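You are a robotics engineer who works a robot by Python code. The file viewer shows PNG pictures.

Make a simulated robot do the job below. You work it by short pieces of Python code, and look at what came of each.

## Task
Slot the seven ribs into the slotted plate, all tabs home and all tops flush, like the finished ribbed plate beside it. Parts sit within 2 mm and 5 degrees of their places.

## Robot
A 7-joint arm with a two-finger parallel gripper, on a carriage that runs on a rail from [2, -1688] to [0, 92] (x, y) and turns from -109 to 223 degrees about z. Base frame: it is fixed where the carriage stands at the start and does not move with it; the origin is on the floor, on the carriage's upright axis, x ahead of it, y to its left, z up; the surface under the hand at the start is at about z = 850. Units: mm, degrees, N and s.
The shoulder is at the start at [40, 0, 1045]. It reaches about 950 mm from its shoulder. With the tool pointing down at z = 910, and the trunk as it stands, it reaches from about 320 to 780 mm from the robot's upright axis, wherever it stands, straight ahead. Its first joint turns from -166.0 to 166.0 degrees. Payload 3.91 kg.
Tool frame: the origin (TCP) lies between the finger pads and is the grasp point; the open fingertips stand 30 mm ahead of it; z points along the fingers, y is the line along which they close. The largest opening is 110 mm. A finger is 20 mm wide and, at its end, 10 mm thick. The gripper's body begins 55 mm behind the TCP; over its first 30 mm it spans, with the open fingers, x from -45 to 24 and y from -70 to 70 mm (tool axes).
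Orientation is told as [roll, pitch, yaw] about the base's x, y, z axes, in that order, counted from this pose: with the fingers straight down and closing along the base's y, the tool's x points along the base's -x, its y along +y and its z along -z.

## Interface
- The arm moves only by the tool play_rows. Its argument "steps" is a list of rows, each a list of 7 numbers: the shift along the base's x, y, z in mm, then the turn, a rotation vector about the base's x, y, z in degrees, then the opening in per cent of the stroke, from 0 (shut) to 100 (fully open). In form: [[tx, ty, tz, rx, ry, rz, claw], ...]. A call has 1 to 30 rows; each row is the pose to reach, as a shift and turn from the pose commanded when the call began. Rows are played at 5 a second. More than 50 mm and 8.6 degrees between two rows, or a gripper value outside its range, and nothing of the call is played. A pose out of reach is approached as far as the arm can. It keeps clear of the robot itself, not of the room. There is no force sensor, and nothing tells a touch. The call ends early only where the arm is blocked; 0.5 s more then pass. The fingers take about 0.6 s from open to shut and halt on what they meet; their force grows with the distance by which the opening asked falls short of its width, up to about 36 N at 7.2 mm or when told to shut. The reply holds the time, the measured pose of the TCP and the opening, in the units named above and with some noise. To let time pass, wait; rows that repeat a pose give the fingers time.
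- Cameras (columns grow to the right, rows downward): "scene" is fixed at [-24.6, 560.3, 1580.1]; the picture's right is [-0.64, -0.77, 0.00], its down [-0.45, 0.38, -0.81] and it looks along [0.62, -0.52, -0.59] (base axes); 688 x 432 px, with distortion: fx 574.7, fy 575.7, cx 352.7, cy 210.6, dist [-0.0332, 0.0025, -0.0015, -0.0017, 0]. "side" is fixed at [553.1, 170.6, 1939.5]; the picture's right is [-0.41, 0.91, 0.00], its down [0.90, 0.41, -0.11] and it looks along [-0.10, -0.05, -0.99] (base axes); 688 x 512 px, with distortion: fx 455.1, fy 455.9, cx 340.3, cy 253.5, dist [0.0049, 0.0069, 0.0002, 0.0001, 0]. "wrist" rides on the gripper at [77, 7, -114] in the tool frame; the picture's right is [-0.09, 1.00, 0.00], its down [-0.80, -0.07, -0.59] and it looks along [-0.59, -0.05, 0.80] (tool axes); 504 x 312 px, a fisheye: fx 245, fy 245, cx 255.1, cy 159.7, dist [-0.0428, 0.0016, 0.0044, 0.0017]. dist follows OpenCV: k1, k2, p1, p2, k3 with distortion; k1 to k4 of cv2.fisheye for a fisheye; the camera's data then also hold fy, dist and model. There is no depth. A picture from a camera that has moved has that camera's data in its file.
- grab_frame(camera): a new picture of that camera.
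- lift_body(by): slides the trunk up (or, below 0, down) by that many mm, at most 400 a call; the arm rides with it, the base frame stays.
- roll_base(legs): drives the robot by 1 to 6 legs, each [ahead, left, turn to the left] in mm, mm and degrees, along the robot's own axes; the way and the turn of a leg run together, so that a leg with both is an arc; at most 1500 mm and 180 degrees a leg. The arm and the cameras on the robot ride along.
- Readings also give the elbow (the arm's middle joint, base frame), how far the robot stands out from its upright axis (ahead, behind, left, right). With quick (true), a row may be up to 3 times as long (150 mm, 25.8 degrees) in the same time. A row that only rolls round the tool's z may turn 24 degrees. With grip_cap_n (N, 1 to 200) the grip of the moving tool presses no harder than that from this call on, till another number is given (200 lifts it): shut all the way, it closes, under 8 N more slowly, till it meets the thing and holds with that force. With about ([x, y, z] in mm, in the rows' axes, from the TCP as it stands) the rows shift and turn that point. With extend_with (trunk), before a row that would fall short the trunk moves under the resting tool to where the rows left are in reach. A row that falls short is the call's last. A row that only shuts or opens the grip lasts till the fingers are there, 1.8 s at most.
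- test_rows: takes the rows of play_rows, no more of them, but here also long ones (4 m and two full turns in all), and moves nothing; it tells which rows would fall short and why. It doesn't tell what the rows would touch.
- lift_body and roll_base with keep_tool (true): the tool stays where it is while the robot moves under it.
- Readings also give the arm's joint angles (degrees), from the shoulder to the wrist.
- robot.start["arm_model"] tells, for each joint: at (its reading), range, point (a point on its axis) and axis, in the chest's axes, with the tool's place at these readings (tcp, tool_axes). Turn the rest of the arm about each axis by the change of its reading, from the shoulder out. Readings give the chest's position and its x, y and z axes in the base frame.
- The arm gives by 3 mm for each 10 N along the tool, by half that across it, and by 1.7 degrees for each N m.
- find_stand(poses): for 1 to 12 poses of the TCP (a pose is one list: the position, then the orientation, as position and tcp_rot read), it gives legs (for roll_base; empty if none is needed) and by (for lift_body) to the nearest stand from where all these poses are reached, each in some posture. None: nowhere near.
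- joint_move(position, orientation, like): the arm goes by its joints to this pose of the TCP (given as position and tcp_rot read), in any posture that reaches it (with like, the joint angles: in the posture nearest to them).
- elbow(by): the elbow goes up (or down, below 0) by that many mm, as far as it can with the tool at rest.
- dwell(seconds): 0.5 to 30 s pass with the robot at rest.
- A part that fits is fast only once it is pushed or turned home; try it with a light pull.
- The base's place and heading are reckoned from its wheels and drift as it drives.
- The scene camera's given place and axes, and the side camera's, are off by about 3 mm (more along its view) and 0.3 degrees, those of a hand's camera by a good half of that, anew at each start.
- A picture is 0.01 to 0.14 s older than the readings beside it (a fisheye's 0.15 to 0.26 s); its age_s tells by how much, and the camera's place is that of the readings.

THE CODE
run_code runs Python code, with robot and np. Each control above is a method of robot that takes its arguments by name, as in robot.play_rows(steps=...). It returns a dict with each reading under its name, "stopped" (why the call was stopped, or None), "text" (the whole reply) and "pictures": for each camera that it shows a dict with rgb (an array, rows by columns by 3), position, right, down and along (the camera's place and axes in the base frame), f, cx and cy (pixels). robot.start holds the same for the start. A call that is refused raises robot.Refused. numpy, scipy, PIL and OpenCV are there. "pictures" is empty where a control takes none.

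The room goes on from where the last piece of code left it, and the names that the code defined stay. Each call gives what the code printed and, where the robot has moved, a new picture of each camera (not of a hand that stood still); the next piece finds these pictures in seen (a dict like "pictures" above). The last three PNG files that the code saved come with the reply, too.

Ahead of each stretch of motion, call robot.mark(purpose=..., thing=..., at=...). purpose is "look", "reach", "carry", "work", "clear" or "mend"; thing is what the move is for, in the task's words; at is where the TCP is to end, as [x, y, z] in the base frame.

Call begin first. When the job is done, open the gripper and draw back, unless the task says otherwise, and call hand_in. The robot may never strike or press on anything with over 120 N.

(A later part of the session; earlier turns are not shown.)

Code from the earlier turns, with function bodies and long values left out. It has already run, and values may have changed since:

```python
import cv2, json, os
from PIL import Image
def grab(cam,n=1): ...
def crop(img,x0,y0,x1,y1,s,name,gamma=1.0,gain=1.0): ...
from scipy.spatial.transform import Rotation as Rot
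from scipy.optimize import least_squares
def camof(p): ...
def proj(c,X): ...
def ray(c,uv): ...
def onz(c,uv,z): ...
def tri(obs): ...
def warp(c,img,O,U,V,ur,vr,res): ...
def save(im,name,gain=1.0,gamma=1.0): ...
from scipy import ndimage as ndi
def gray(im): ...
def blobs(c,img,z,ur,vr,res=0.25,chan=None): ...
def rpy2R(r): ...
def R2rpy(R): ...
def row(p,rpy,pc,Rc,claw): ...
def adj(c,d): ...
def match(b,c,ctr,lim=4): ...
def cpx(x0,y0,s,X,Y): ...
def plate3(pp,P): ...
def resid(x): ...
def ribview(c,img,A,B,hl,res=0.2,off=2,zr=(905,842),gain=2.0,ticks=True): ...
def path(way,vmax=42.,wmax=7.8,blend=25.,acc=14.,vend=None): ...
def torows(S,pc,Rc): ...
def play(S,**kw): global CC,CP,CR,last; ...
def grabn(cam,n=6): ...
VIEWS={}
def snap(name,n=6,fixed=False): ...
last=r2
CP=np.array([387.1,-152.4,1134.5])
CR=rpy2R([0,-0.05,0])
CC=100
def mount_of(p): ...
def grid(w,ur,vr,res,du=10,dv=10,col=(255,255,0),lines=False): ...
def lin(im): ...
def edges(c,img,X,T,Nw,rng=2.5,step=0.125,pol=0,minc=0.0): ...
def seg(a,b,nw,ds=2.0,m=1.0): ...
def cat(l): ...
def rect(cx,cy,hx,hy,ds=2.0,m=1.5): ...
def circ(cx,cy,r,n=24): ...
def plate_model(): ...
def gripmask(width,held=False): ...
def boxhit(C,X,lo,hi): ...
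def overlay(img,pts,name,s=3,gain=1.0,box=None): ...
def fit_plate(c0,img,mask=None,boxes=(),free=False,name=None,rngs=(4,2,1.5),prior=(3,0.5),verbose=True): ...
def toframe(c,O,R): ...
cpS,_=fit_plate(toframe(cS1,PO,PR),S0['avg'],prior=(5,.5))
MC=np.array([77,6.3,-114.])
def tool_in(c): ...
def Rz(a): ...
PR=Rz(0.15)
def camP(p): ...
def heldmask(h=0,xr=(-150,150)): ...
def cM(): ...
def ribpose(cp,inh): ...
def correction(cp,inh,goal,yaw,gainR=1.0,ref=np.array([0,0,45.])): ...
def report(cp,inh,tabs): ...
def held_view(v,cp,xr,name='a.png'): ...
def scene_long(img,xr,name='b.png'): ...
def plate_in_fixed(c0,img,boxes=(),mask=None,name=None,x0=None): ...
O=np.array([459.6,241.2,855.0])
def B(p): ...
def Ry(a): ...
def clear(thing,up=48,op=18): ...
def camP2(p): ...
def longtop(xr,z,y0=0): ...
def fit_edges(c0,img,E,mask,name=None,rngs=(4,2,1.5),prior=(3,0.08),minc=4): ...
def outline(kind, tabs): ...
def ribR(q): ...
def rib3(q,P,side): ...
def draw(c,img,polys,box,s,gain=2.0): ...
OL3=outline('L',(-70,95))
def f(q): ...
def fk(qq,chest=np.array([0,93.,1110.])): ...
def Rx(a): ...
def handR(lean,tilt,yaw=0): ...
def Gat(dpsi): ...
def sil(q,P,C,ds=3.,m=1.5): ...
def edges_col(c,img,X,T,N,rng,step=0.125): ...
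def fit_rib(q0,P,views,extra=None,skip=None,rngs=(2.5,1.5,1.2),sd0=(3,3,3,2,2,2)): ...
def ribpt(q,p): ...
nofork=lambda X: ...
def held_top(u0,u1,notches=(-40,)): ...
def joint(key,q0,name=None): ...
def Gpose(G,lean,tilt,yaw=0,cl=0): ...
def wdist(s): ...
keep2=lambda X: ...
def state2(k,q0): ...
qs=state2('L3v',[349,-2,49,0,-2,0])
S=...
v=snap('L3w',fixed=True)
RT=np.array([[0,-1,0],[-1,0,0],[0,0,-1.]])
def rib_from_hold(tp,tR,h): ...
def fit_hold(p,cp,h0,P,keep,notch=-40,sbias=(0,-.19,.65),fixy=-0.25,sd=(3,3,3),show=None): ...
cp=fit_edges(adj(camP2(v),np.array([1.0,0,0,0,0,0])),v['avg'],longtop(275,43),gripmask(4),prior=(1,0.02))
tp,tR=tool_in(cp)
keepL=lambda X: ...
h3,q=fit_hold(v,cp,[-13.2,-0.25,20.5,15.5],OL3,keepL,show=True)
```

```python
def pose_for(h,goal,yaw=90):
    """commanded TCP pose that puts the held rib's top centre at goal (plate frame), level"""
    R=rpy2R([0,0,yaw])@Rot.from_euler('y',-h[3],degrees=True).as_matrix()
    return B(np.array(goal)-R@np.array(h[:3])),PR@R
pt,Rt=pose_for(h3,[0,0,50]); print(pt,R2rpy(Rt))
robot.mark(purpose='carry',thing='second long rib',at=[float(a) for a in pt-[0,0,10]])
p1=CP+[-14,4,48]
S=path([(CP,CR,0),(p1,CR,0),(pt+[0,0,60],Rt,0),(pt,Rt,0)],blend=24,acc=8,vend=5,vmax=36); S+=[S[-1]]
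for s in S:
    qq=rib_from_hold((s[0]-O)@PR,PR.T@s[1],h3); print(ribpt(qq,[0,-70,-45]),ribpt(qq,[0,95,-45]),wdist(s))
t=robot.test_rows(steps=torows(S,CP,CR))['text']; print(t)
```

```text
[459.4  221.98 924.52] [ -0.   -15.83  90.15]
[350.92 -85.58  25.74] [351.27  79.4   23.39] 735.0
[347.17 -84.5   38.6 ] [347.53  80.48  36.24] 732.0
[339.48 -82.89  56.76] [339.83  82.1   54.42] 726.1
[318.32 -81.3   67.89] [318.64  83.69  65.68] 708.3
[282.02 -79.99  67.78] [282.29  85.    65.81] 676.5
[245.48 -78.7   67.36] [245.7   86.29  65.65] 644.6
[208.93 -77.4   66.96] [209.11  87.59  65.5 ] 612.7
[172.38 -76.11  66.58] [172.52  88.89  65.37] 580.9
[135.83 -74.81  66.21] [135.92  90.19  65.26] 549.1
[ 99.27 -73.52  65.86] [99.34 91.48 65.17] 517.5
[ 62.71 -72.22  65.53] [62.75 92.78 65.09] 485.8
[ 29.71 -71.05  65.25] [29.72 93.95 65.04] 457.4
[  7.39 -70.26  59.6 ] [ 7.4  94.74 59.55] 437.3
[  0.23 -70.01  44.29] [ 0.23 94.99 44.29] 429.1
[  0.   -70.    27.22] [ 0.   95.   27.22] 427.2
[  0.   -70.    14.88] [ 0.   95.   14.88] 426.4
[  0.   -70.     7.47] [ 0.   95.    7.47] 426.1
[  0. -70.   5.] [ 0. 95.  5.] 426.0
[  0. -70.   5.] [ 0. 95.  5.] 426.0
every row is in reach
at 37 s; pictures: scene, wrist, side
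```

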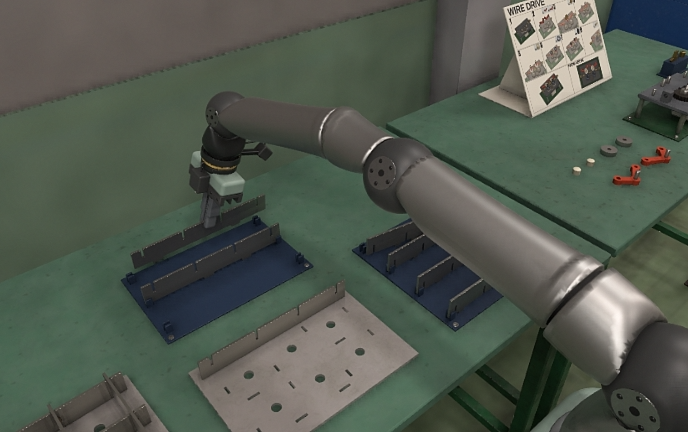

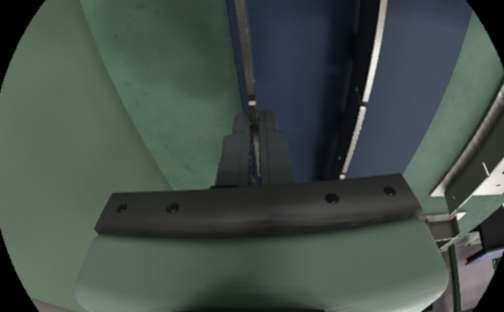

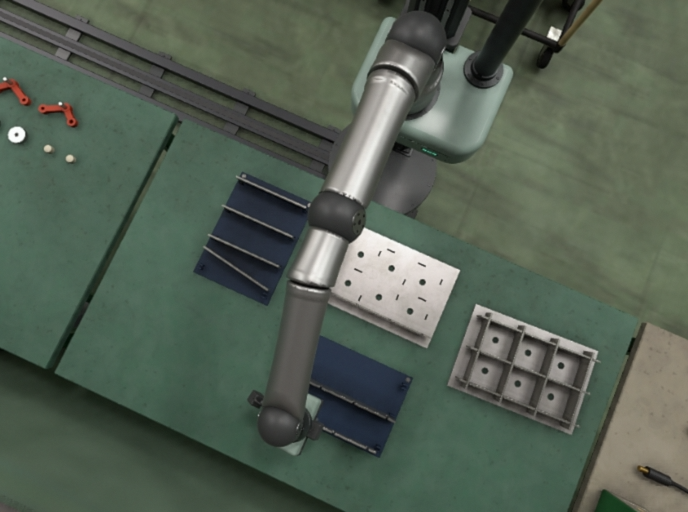

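```python
play(S,grip_cap_n=200); print(last['joint angles'])
v=snap('L3x',fixed=True)
def heldmask2(h,hl=140):
    m=np.zeros((312,504),np.uint8); qt=rib_from_hold(np.zeros(3),np.eye(3),np.array(h,float)); cm=cM()
    for u0 in np.arange(-hl,hl,10.):
        pts=np.array([ribpt(qt,[n,u,w]) for u in(u0,u0+10) for n in(-3,3) for w in(1,-46)])
        cv2.fillConvexPoly(m,cv2.convexHull(np.round(proj(cm,pts)).astype(np.int32)),1)
    return ndi.binary_dilation(m,iterations=2)
def lbox(x): return ([x-4,-142,-1],[x+4,142,42])
cp,offs=fit_plate(camP2(v),v['avg'],gripmask(4)|heldmask2(h3),boxes=[lbox(75)],name='c.png')
tp,tR=tool_in(cp); print(tp,(CP-O)@PR,R2rpy(tR),R2rpy(PR.T@CR))
print('plate moved',plate_in_fixed(cpS,v['S'],[lbox(75),([-6,-142,0],[6,142,60])]))
h3,q=fit_hold(v,cp,h3,OL3,keepL,show=True)
print(ribpt(q,[0,-70,-45]),ribpt(q,[0,95,-45]))
```

```text
19 rows; cmd [459.4  221.98 924.52] [  0.   -15.83  90.15] | read [461.0, 223.6, 923.9] [-0.1, -15.8, 90.1] w 3.5 stopped None t 40.8
[20.8, 35.6, 36.8, 121.7, -11.4, 25.9, -69.8]
plate fit n 211 rms 0.17 d [ 3.36 -1.32  2.38  0.09 -0.    0.1 ] bias [ 0.19 -0.3  -0.32] sd [0.22 0.14 0.12 0.05 0.06 0.03]
[  1.03 -19.25  71.36] [ -0.25 -19.22  69.52] [ -0.04 -16.02  89.89] [  0.   -15.83  90.  ]
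plate moved (array([ 0.  , -0.02, -0.  ]), np.int64(249))
hold [-12.94  -0.25  25.11  16.52] rib [ 1.33  0.12 50.79 -0.5  -0.04 -0.12] n 18 113 sd [0.06 0.11 0.08]
[  1.21 -70.27   6.4 ] [ 1.57 94.72  4.97]
at 41 s; pictures: scene, wrist, side, c.png, b.png, a.png
```

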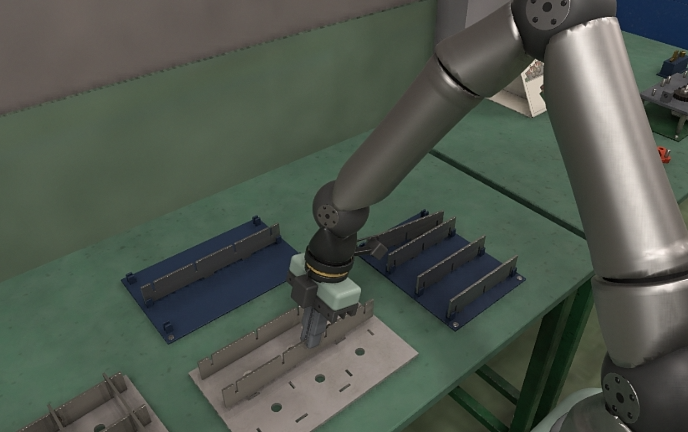

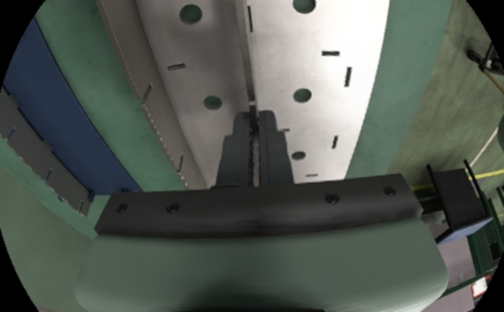

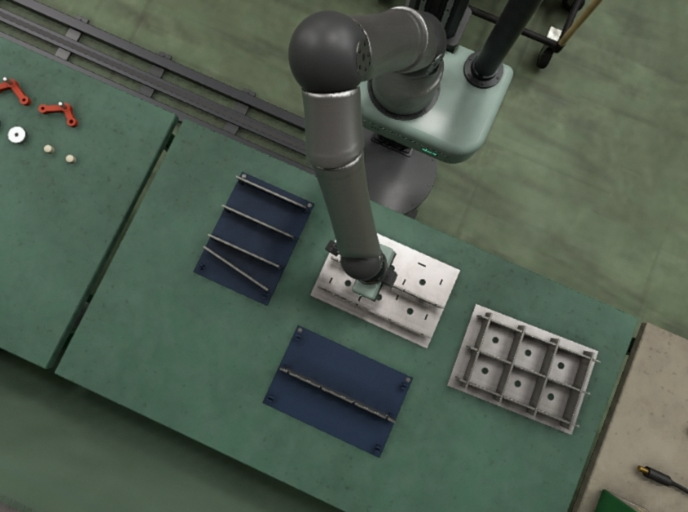

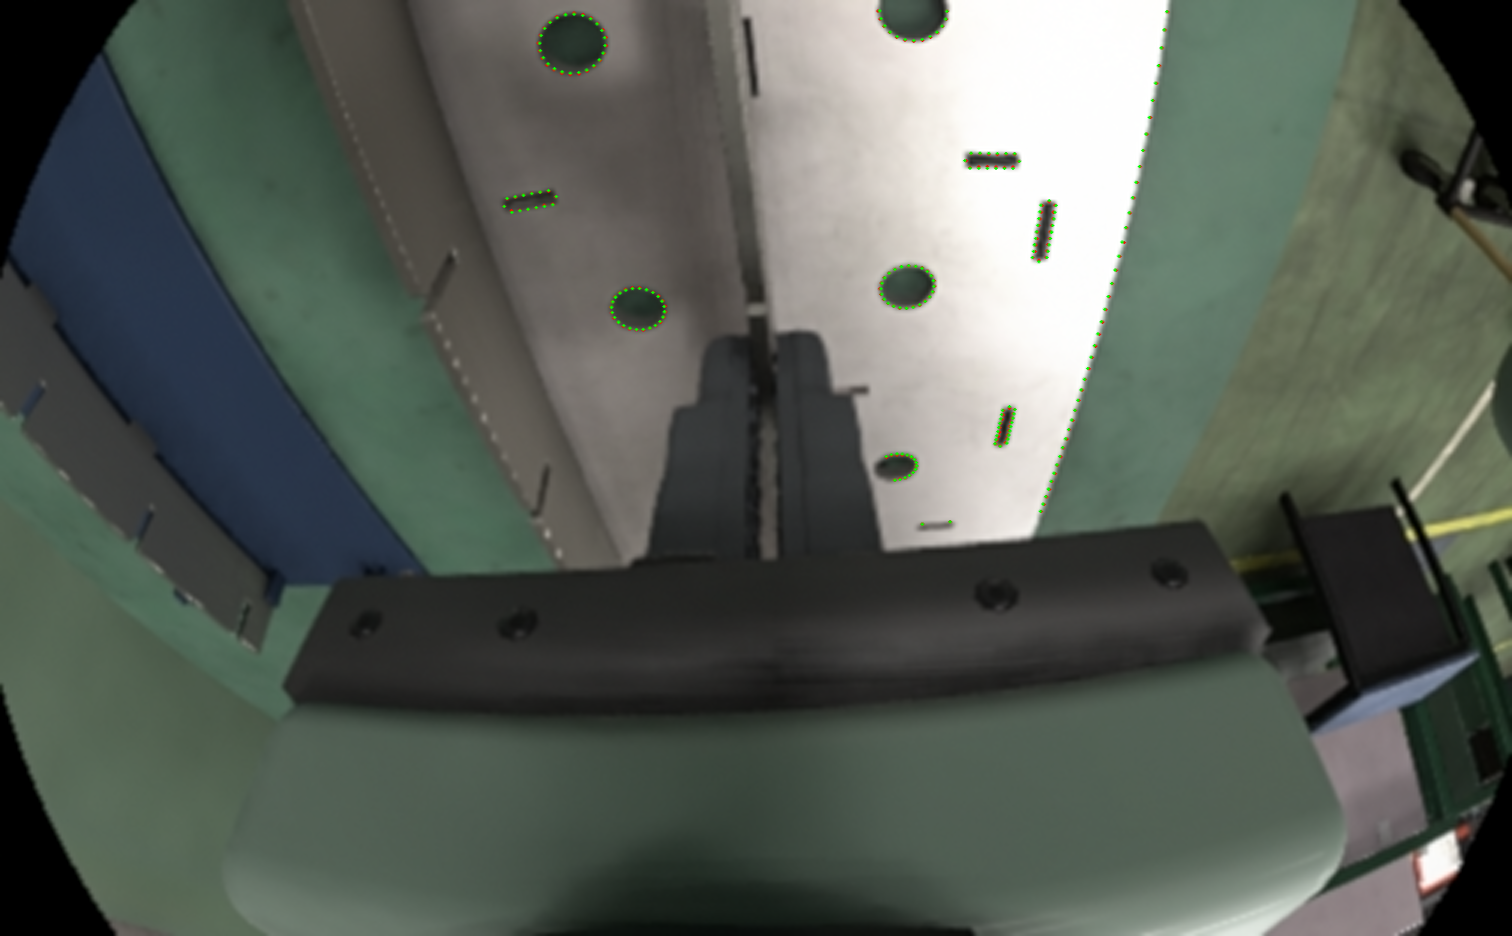

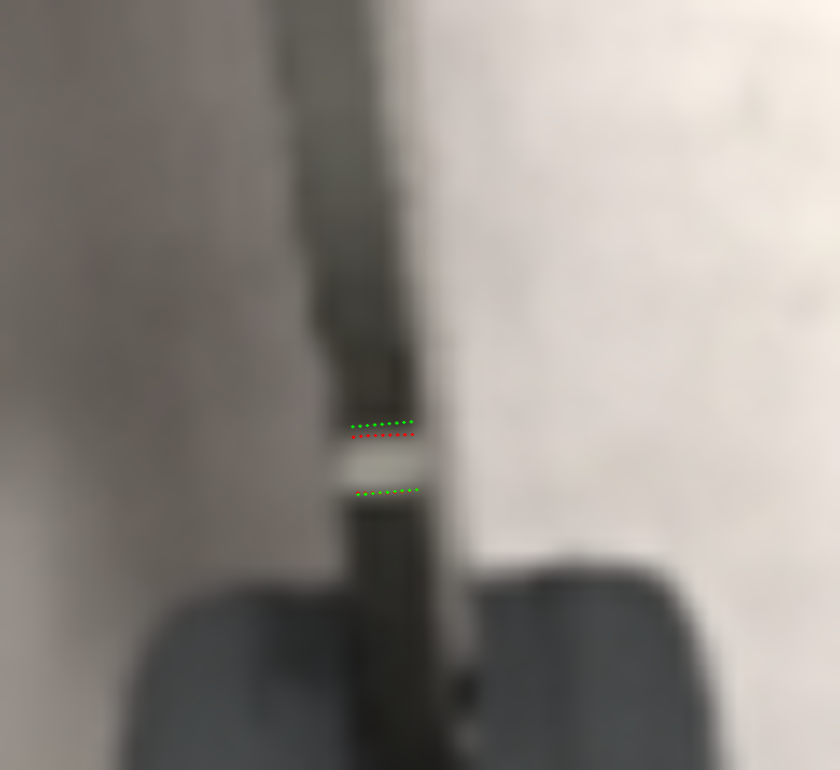

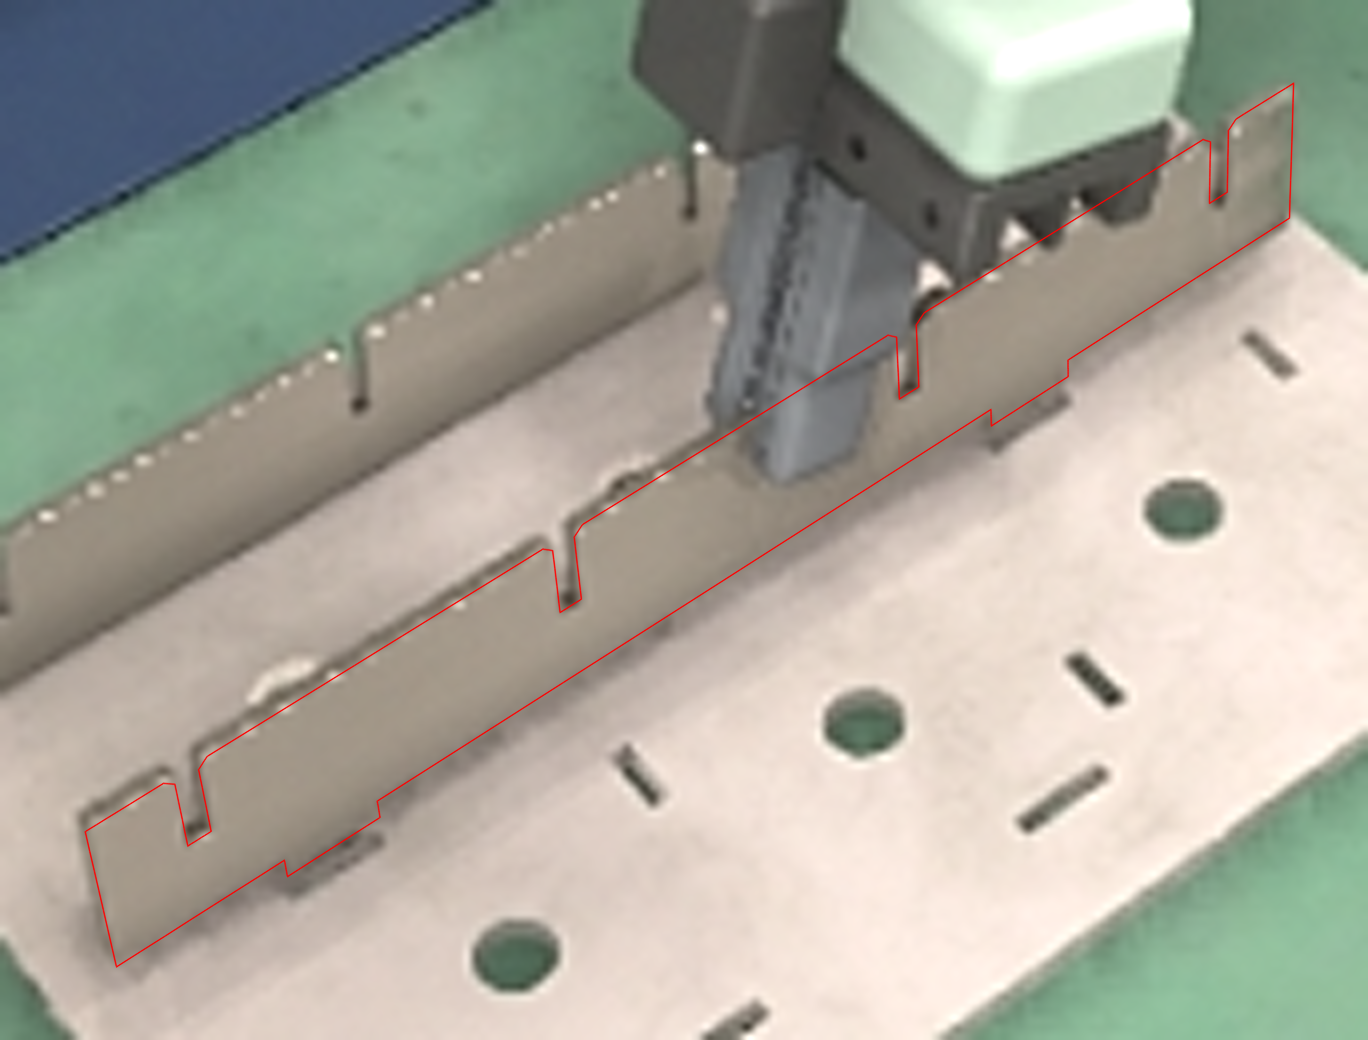

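```python
def spots(img,xr,ztop,us=(-120,-40,40,120),y0=0):
    out=[]
    for u in us:
        ur=(y0+u-5,y0+u+5);vr=(ztop-12,ztop-24); w=gray(warp(cpS,img,[xr-2,0,0],[0,1,0],[0,0,1],ur,vr,0.1))
        w=ndi.gaussian_filter(w,4); d=np.clip(w.min()+0.35*(np.median(w)-w.min())-w,0,None); c=ndi.center_of_mass(d)
        out.append((ur[0]+.1*c[1]-u,vr[0]-.1*c[0]))
    return np.array(out)
for k in('L3h','L3w'): print(k,spots(VIEWS[k]['S'],75,40).T)
print('L1r',spots(VIEWS['L1r']['S'],75.1,42.4).T); print('L1q',spots(VIEWS['L1q']['S'],75.2,45.2).T); print('L1p',spots(VIEWS['L1p']['S'],74.1,50).T)
print('L3x',spots(v['S'],1.3,50.8).T)
ims=[grid(warp(cpS,im,[xr-2,0,0],[0,1,0],[0,0,1],(-150,150),(60,-10),0.2)*1.6,(-150,150),(60,-10),0.2,10,5) for im,xr in((VIEWS['L3w']['S'],75),(v['S'],1.3))]
Image.fromarray(np.vstack(ims)).save('a.png')
def band(img,near):
    # centre row of the bright chamfer, as a ray in the tool frame
    cm=cM(); xs=np.arange(near-5,near+5,0.05); X=np.array([[x,y,0] for x in xs for y in(-1.2,-.6,0,.6)]).reshape(-1,4,3); uv=proj(cm,X)
    pr=ndi.map_coordinates(gray(img),[uv[...,1],uv[...,0]],order=3).mean(1); d=ndi.gaussian_filter1d(pr,3,order=1); i0=pr.argmax()
    return xs[d[:i0].argmax()],xs[i0+d[i0:].argmin()]
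for k,nr in(('L1g',35),('L1p',35),('L1r',35),('L3w',28),('L3x',28)): print(k,band(VIEWS[k]['avg'],nr))
Image.fromarray(grid(warp(cp,v['avg'],[0,0,0],[0,1,0],[1,0,0],(-90,-10),(-10,10),0.06)*1.1,(-90,-10),(-10,10),0.06,2,2,col=(255,0,0))).save('b.png')
```

```text
L3h [[-0.13 -0.61  0.09 -0.12]
 [23.   24.03 22.5  22.82]]
L3w [[-0.22 -0.54  0.08 -0.15]
 [23.11 23.75 22.47 23.1 ]]
L1r [[-0.14 -0.26  0.16  0.14]
 [25.8  26.53 25.44 25.53]]
L1q [[ 0.08  0.23 -0.4  -0.45]
 [30.22 29.56 27.8  27.19]]
L1p [[-0.32 -0.28 -0.78 -0.89]
 [35.3  33.52 34.31 32.66]]
L3x [[-0.66 -0.53 -0.12  0.18]
 [32.37 33.56 33.41 34.42]]
L1g (np.float64(34.40000000000006), np.float64(36.700000000000095))
L1p (np.float64(34.40000000000006), np.float64(36.600000000000094))
L1r (np.float64(34.500000000000064), np.float64(36.600000000000094))
L3w (np.float64(27.650000000000066), np.float64(30.0000000000001))
L3x (np.float64(27.750000000000068), np.float64(29.9500000000001))
at 41 s; pictures: a.png, b.png
```

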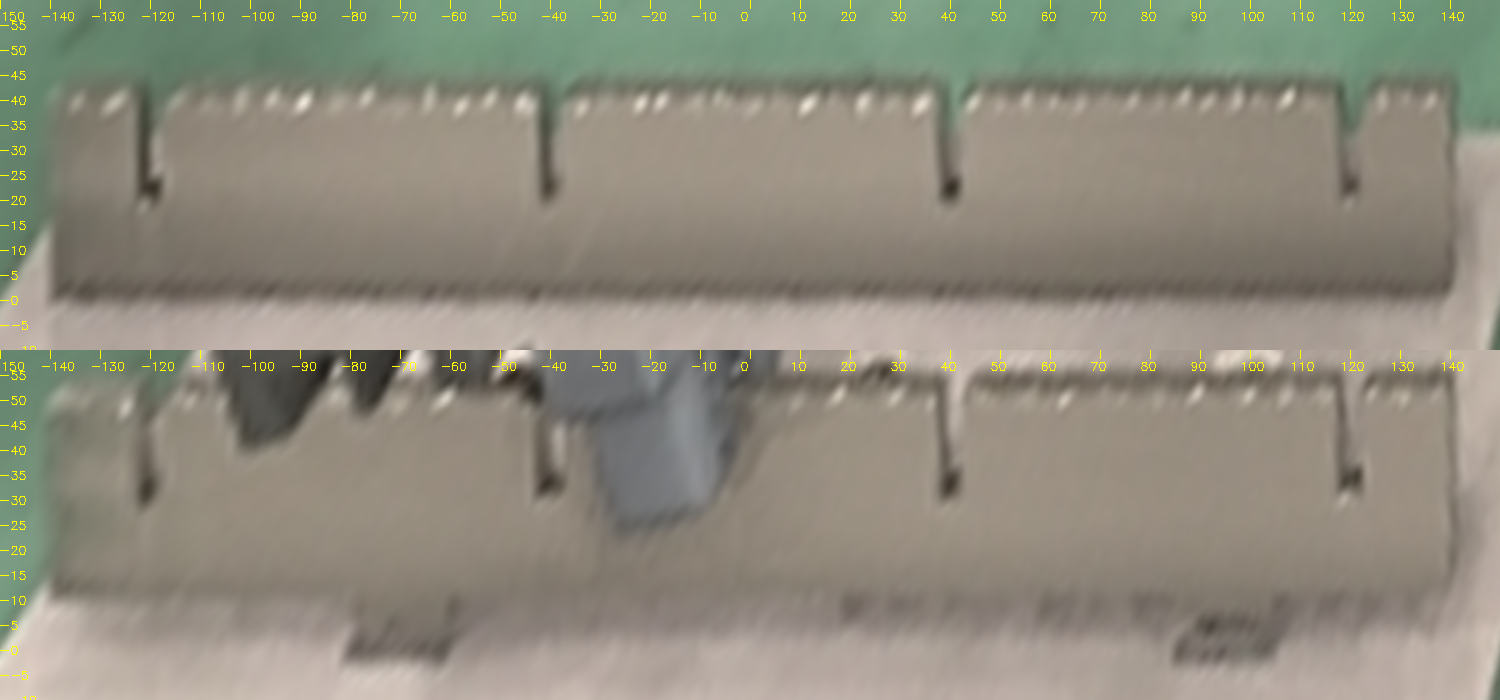

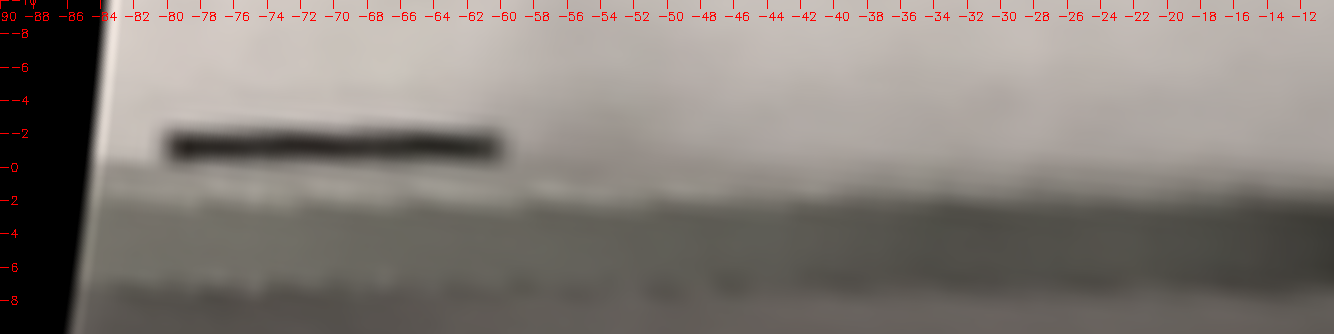

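```python
def hold_from_band(cp,xb,slant,ztop,ub=-37.04,wb=-0.8,y=-0.25):
    tp,tR=tool_in(cp)
    def f(x):
        h=np.array([x[0],y,x[1],slant]); qt=rib_from_hold(np.zeros(3),np.eye(3),h); P=ribpt(qt,[0,ub,wb])
        return [MC[0]+(P[0]-MC[0])*(0-MC[2])/(P[2]-MC[2])-xb, rib_from_hold(tp,tR,h)[2]-ztop]
    x=least_squares(f,[0,10]).x; return np.array([x[0],y,x[1],slant])
h3=hold_from_band(cp,28.85,15.85,50.1); q=rib_from_hold(*tool_in(cp),h3); print(h3,q,ribpt(q,[0,-70,-45]),ribpt(q,[0,95,-45]))
h3b=hold_from_band(cp,28.85,15.85,50.6); print(rib_from_hold(*tool_in(cp),h3b))
def correct(cp,h,goal,yaw=90,gR=(1,1,1)):
    tp,tR=tool_in(cp); Rs=Rot.from_euler('y',h[3],degrees=True).as_matrix(); Rg=rpy2R([0,0,yaw])@Rs.T
    dR=Rot.from_rotvec(Rot.from_matrix(Rg@tR.T).as_rotvec()*np.array(gR)).as_matrix()
    ref=h[:3]+Rs@np.array([0,0,45.]); tg=np.array(goal)-[0,0,45]-dR@tR@ref
    return CP+PR@(tg-tp),PR@dR@PR.T@CR
```

```text
[-14.1   -0.25  26.17  15.85] [ 1.34  1.53 50.1   0.17 -0.04 -0.12] [  1.22 -68.34   4.9 ] [ 1.57 96.66  5.38]
[ 1.33  1.13 50.6   0.17 -0.04 -0.12]
at 41 s; pictures: none, as the robot has not moved
```

```python
h3=hold_from_band(cp,28.85,15.85,52.0); print(h3,rib_from_hold(*tool_in(cp),h3))
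tgt,Rt=correct(cp,h3,[0,0,46.5+1.9],gR=(.7,.7,1.3)); print(tgt-CP,R2rpy(Rt)-R2rpy(CR))
play([(CP+(tgt-CP)*[1,1,.7],Rt,0),(tgt,Rt,0),(tgt,Rt,0),(tgt,Rt,0)])
v=snap('L3y',fixed=True)
cp,offs=fit_plate(camP2(v),v['avg'],gripmask(4)|heldmask2(h3),boxes=[lbox(75)])
q=rib_from_hold(*tool_in(cp),h3); print(q,ribpt(q,[0,-70,-45]),ribpt(q,[0,95,-45]),band(v['avg'],28))
print(spots(v['S'],q[0],q[2]).T)
Image.fromarray(grid(warp(cp,v['avg'],[0,0,0],[0,1,0],[1,0,0],(-90,-10),(-10,10),0.06)*1.1,(-90,-10),(-10,10),0.06,2,2,col=(255,0,0))).save('a.png'); scene_long(v['S'],q[0])
```

```text
[-13.15  -0.25  23.92  15.85] [ 1.33 -0.   52.    0.17 -0.04 -0.12]
[-1.28 -0.   -3.56] [0.03 0.12 0.15]
4 rows; cmd [458.12 221.98 920.96] [  0.03 -15.71  90.3 ] | read [458.4, 223.0, 921.7] [-0.1, -15.6, 90.5] w 3.5 stopped None t 41.7
plate fit n 206 rms 0.18 d [ 0.9  -1.45  0.4   0.02  0.14  0.09] bias [ 0.2  -0.33 -0.42] sd [0.21 0.13 0.12 0.05 0.06 0.03]
[-0.52  0.01 46.86  0.05  0.05  0.39] [ -0.08 -69.95   1.79] [-1.21 95.05  1.95] (np.float64(27.700000000000067), np.float64(29.9500000000001))
[[ 0.46  0.55 -0.19 -0.42]
 [32.17 30.13 30.64 29.91]]
at 42 s; pictures: scene, wrist, side, a.png, b.png
```

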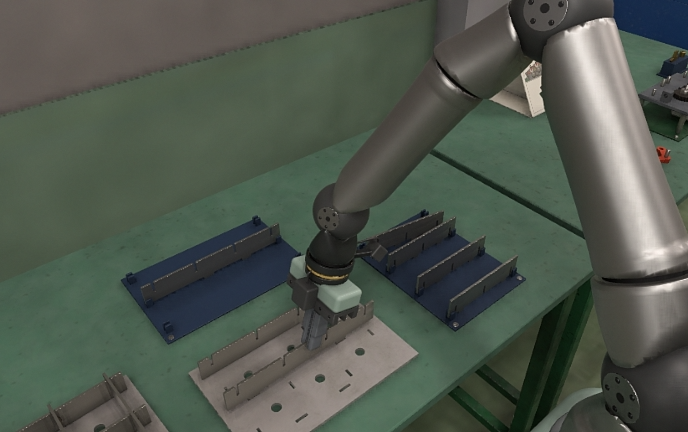

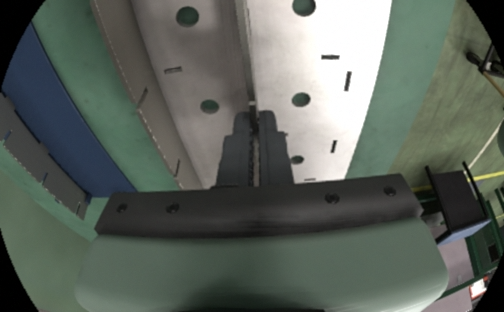

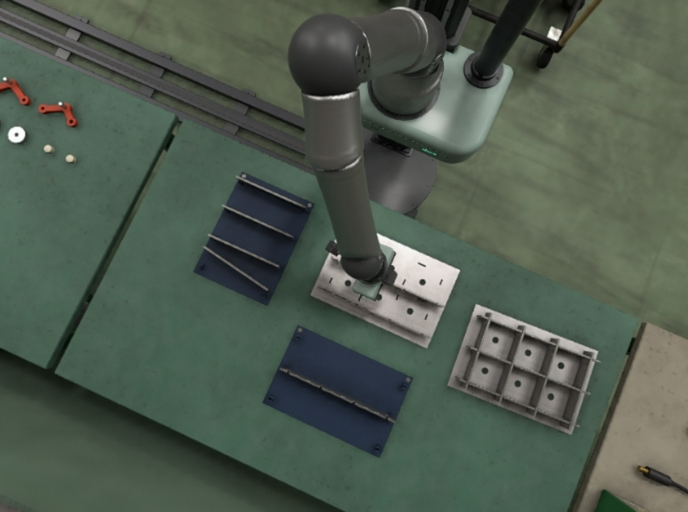

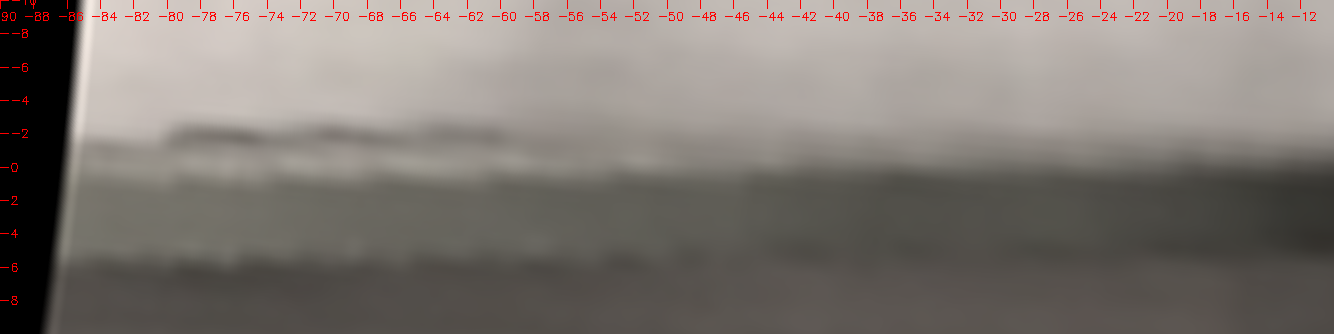

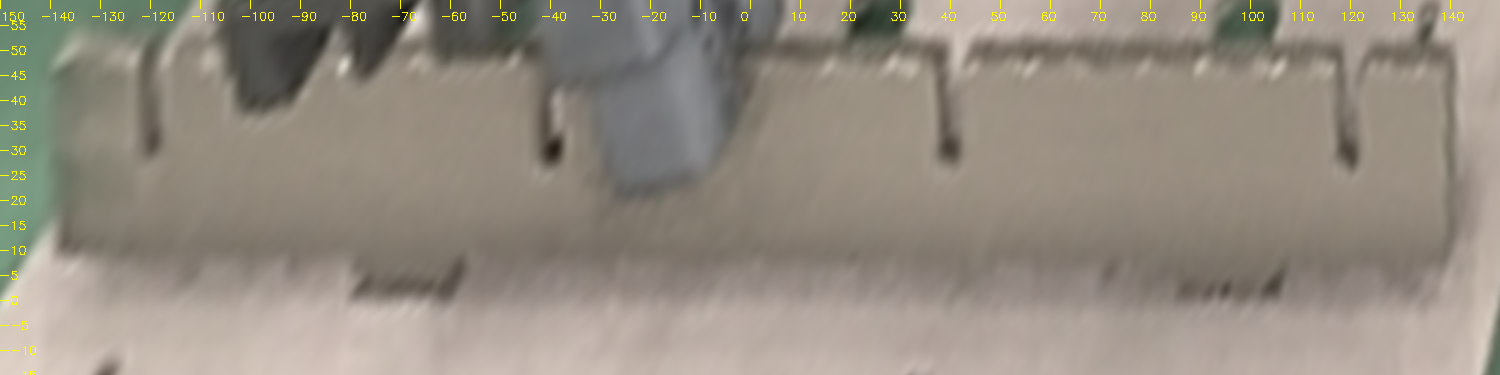

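```python
tgt,Rt=correct(cp,h3,[0,0,46.86],gR=(.5,.5,0.85)); print(tgt-CP,R2rpy(Rt)-R2rpy(CR))
robot.mark(purpose='work',thing='second long rib',at=[float(a) for a in tgt-[0,0,7]])
play([(tgt+[0,0,d],Rt,0) for d in(-0.3,-1.2,-2.4,-3.6,-3.8,-3.8)])
v=snap('L3z',fixed=True)
cp,offs=fit_plate(camP2(v),v['avg'],gripmask(4)|heldmask2(h3),boxes=[lbox(75)])
q=rib_from_hold(*tool_in(cp),h3); print(q,ribpt(q,[0,-70,-45]),ribpt(q,[0,95,-45]),band(v['avg'],28))
print(spots(v['S'],q[0],q[2]).T)
Image.fromarray(grid(warp(cp,v['avg'],[0,0,0],[0,1,0],[1,0,0],(-90,-10),(-10,10),0.06)*1.1,(-90,-10),(-10,10),0.06,2,2,col=(255,0,0))).save('a.png'); scene_long(v['S'],q[0])
```

```text
[ 0.42 -0.02  0.01] [-0.03  0.03 -0.33]
6 rows; cmd [458.54 221.96 917.17] [  0.   -15.68  89.98] | read [459.4, 223.1, 918.9] [-0.2, -15.6, 90.0] w 3.5 stopped None t 43.0
plate fit n 205 rms 0.18 d [ 1.4  -0.83  0.46 -0.06  0.02  0.15] bias [ 0.21 -0.3  -0.37] sd [0.2  0.13 0.11 0.05 0.06 0.02]
[-0.67 -0.26 44.14 -0.08 -0.05 -0.01] [ -0.64 -70.32  -0.76] [-0.62 94.68 -0.98] (np.float64(27.700000000000067), np.float64(29.900000000000098))
[[-0.47  0.08 -0.19 -0.24]
 [29.74 27.7  28.35 28.55]]
at 43 s; pictures: scene, wrist, side, a.png, b.png
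```

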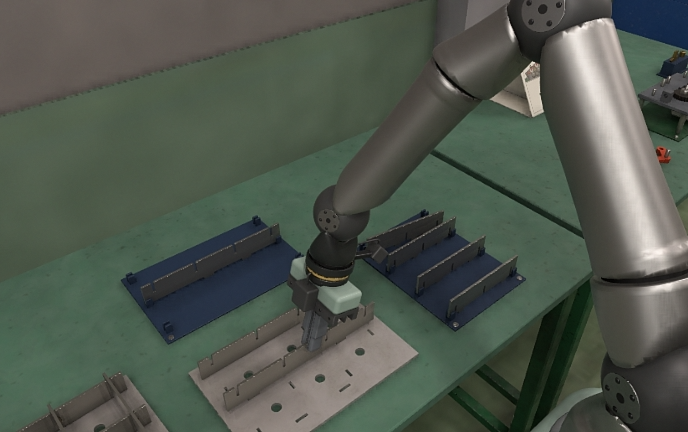

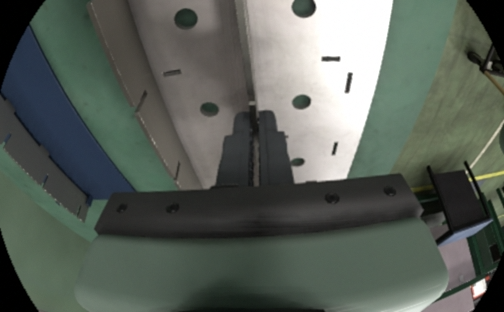

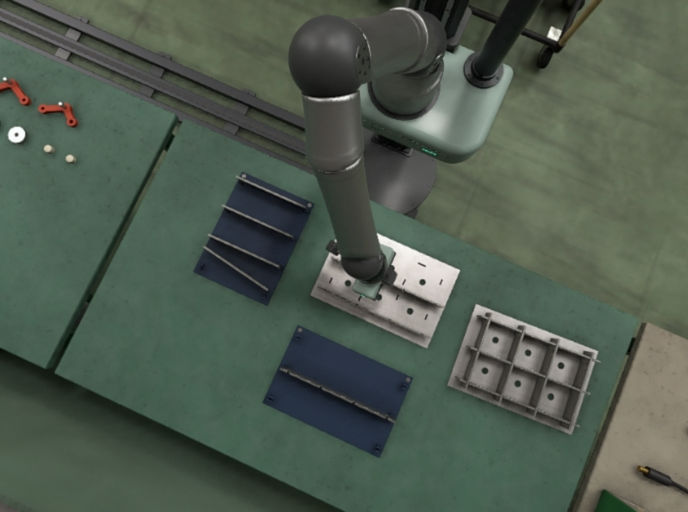

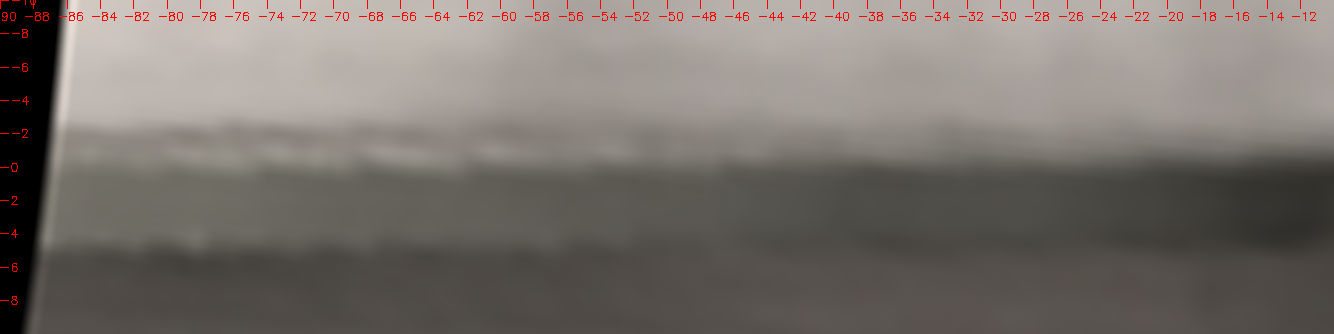

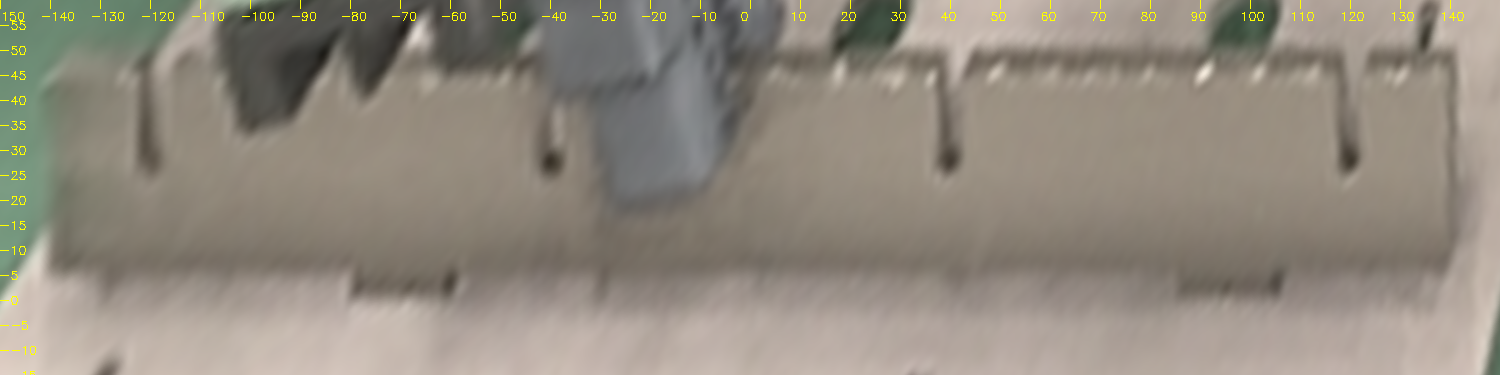

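```python
p=CP.copy()
play([(p+d,CR,0) for d in np.array([[0.4,0.1,0],[0.8,0.2,-0.3],[1.1,0.2,-0.8],[1.1,0.2,-1.6],[1.1,0.2,-1.6]])])
v=snap('L3A',fixed=True)
cp,offs=fit_plate(camP2(v),v['avg'],gripmask(4)|heldmask2(h3),boxes=[lbox(75)])
q=rib_from_hold(*tool_in(cp),h3); print(q,ribpt(q,[0,-70,-45]),ribpt(q,[0,95,-45]),band(v['avg'],28))
print(spots(v['S'],q[0],q[2]).T)
Image.fromarray(grid(warp(cp,v['avg'],[0,0,0],[0,1,0],[1,0,0],(-90,-10),(-10,10),0.06)*1.1,(-90,-10),(-10,10),0.06,2,2,col=(255,0,0))).save('a.png'); scene_long(v['S'],q[0])
```

```text
5 rows; cmd [459.64 222.16 915.57] [  0.   -15.68  89.98] | read [460.4, 222.7, 917.1] [-0.1, -15.7, 90.0] w 3.5 stopped None t 44.1
plate fit n 205 rms 0.17 d [ 0.72 -0.38 -0.23  0.19  0.12  0.09] bias [ 0.21 -0.31 -0.33] sd [0.2  0.13 0.12 0.05 0.06 0.03]
[ 0.04  0.12 42.62  0.05  0.11 -0.04] [ -0.1  -69.84  -2.44] [ 0.03 95.16 -2.29] (np.float64(27.700000000000067), np.float64(29.900000000000098))
[[-0.08  0.73 -0.27 -0.08]
 [27.13 26.05 26.85 27.26]]
at 44 s; pictures: scene, wrist, side, a.png, b.png
```

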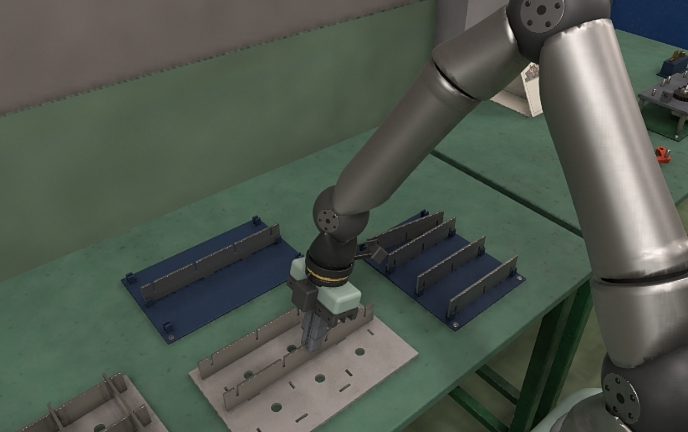

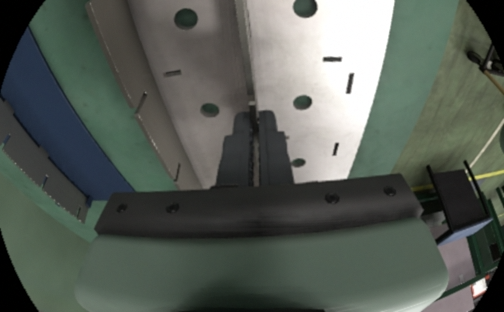

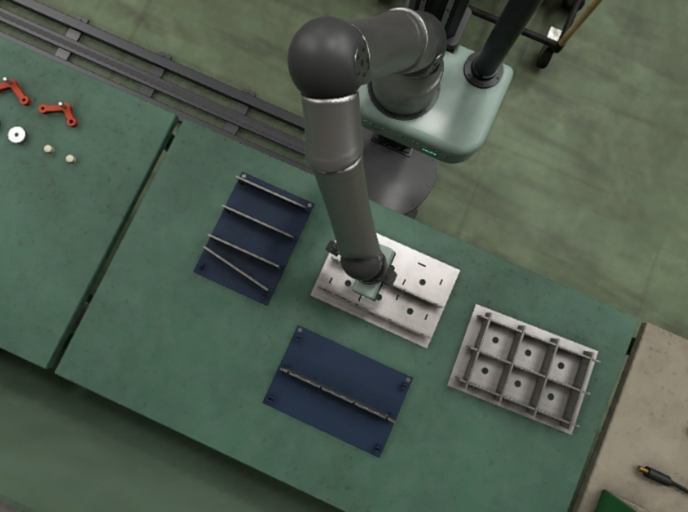

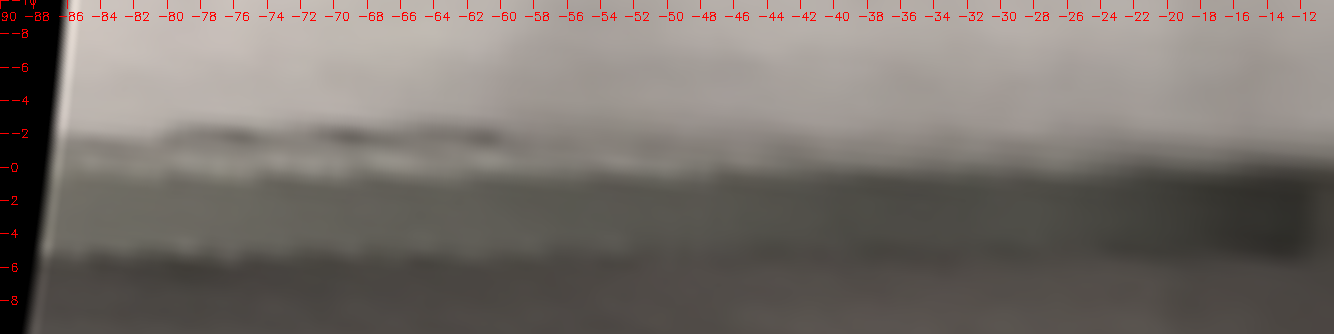

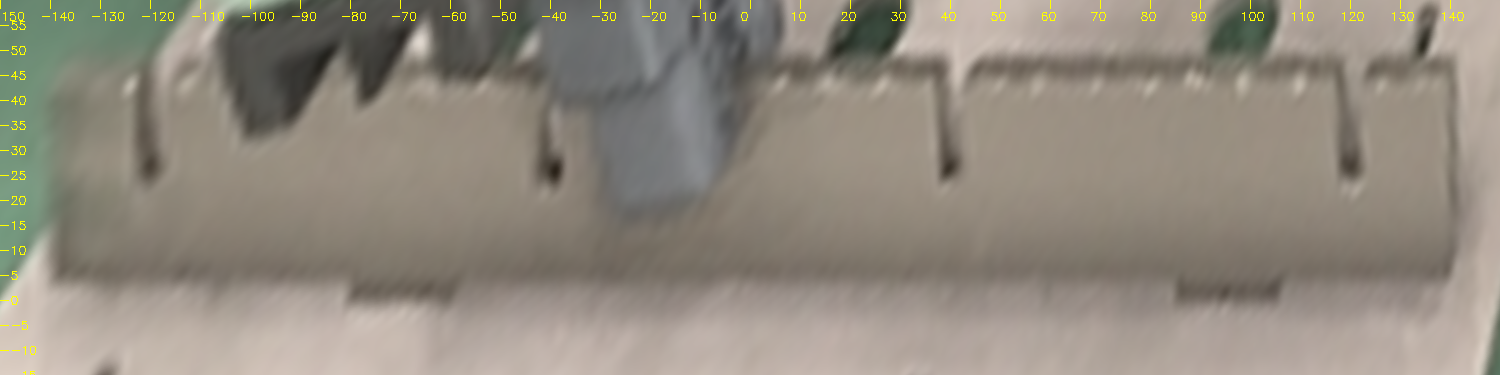

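```python
p=CP.copy()
play([(p+d,CR,0) for d in np.array([[-0.2,0,-2.2],[-0.3,0,-4.5],[-0.3,0,-6],[-0.3,0,-6]])])
v=snap('L3B',fixed=True)
cp,offs=fit_plate(camP2(v),v['avg'],gripmask(4)|heldmask2(h3),boxes=[lbox(75)])
q=rib_from_hold(*tool_in(cp),h3); print(q,band(v['avg'],28))
print(spots(v['S'],0,40).T,plate_in_fixed(cpS,v['S'],[lbox(75),lbox(0)])); scene_long(v['S'],0)
```

```text
4 rows; cmd [459.34 222.16 909.57] [  0.   -15.68  89.98] | read [458.7, 224.8, 912.8] [-0.2, -15.6, 90.1] w 3.5 stopped None t 45.0
plate fit n 208 rms 0.18 d [ 1.44 -0.03 -0.64  0.11  0.02  0.04] bias [ 0.2  -0.32 -0.4 ] sd [0.19 0.12 0.12 0.05 0.06 0.02]
[-0.32  0.2  39.32 -0.04 -0.03 -0.02] (np.float64(27.700000000000067), np.float64(29.900000000000098))
[[-0.34  0.18 -0.47  0.03]
 [23.66 22.29 24.27 23.2 ]] (array([-0.01, -0.02, -0.01]), np.int64(293))
at 45 s; pictures: scene, wrist, side, b.png
```

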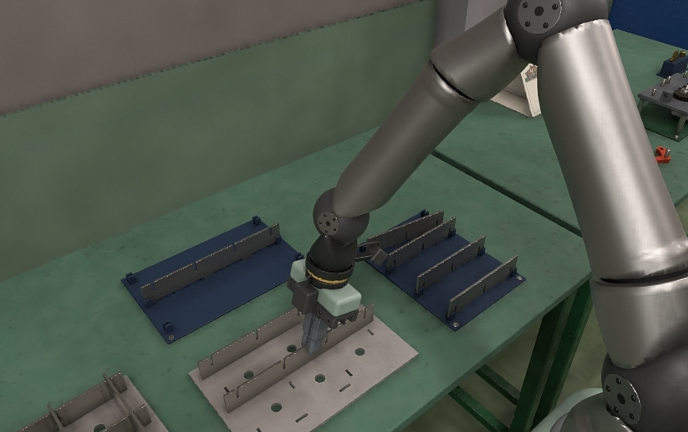

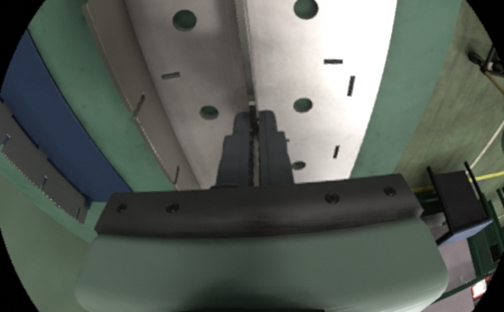

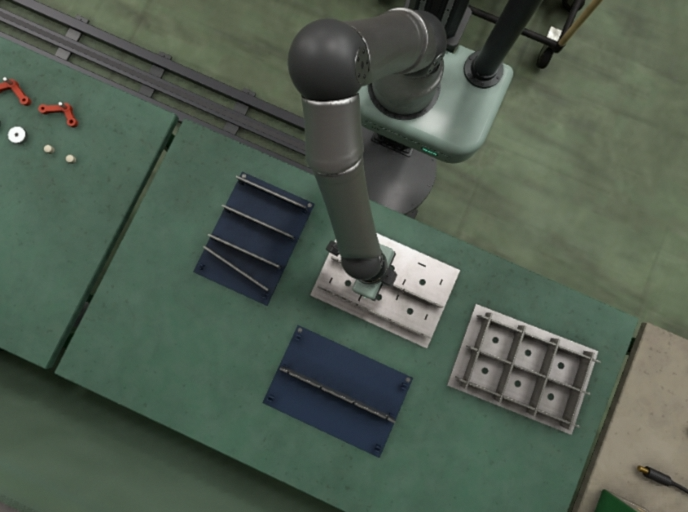

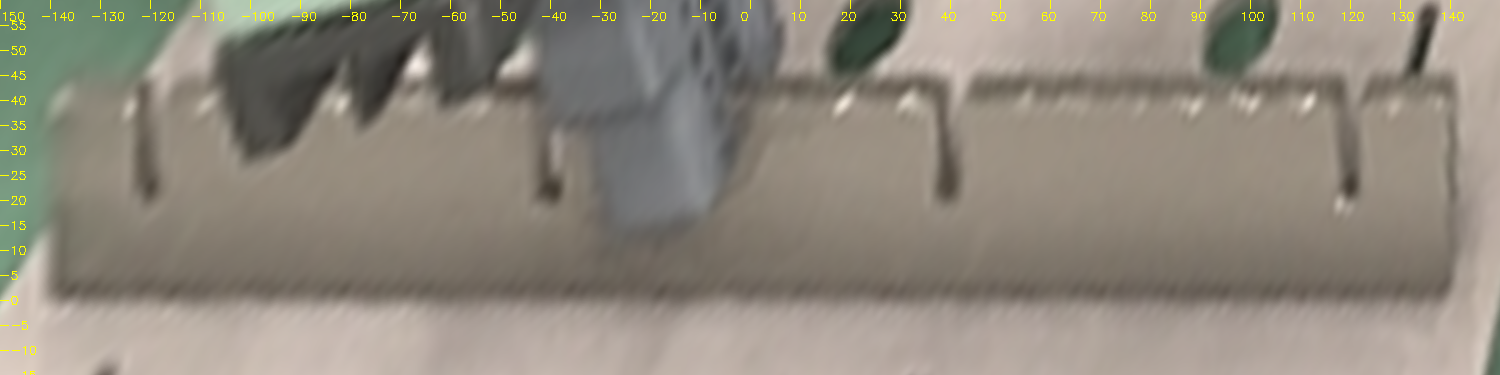

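```python
clear('second long rib',up=36)
Rg=PR@rpy2R([0,0,90]); g=B([275.1,-1.5,44])
robot.mark(purpose='reach',thing='third long rib',at=[float(a) for a in g])
S=path([(CP,CR,CC),(g+[0,0,52],Rg,25),(g,Rg,20)],blend=18,vend=7); S+=[(g,Rg,0),(g,Rg,0)]
print(np.array([np.r_[(s[0]+30*s[1][:,2]-O)@PR,s[2]] for s in S]))
t=robot.test_rows(steps=torows(S,CP,CR))['text']; print(t)
if t.startswith('every'):
    play(S); print(last['joint angles'])
    v=snap('L2g',fixed=True); crop(v['avg'],0,0,504,312,3,'a.png',0.8,1.3)
    scene_long(v['S'],0)
```

```text
4 rows; cmd [459.34 222.16 945.57] [  0.   -15.68  89.98] | read [458.7, 224.1, 945.2] [-0.2, -15.6, 90.1] w 23.6 stopped None t 46.6
[[  8.49 -10.62  61.79  22.1 ]
 [ 29.81  -9.88  62.05  22.33]
 [ 63.66  -8.71  62.49  22.7 ]
 [101.28  -7.41  63.02  23.11]
 [138.9   -6.13  63.59  23.52]
 [176.51  -4.84  64.2   23.93]
 [214.13  -3.57  64.85  24.34]
 [248.61  -2.4   65.49  24.71]
 [271.22  -1.63  60.3   24.83]
 [275.1   -1.5   42.28  22.72]
 [275.1   -1.5   26.57  21.21]
 [275.1   -1.5   17.14  20.3 ]
 [275.1   -1.5   14.    20.  ]
 [275.1   -1.5   14.     0.  ]
 [275.1   -1.5   14.     0.  ]]
every row is in reach
15 rows; cmd [734.7  240.42 899.  ] [ 0.    0.   90.15] | read [735.2, 240.4, 896.9] [0.1, -0.1, 90.2] w 3.8 stopped None t 50.1
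[-3.5, 69.9, 22.8, 45.8, -23.1, 67.7, -69.3]
at 50 s; pictures: scene, wrist, side, a.png, b.png
```

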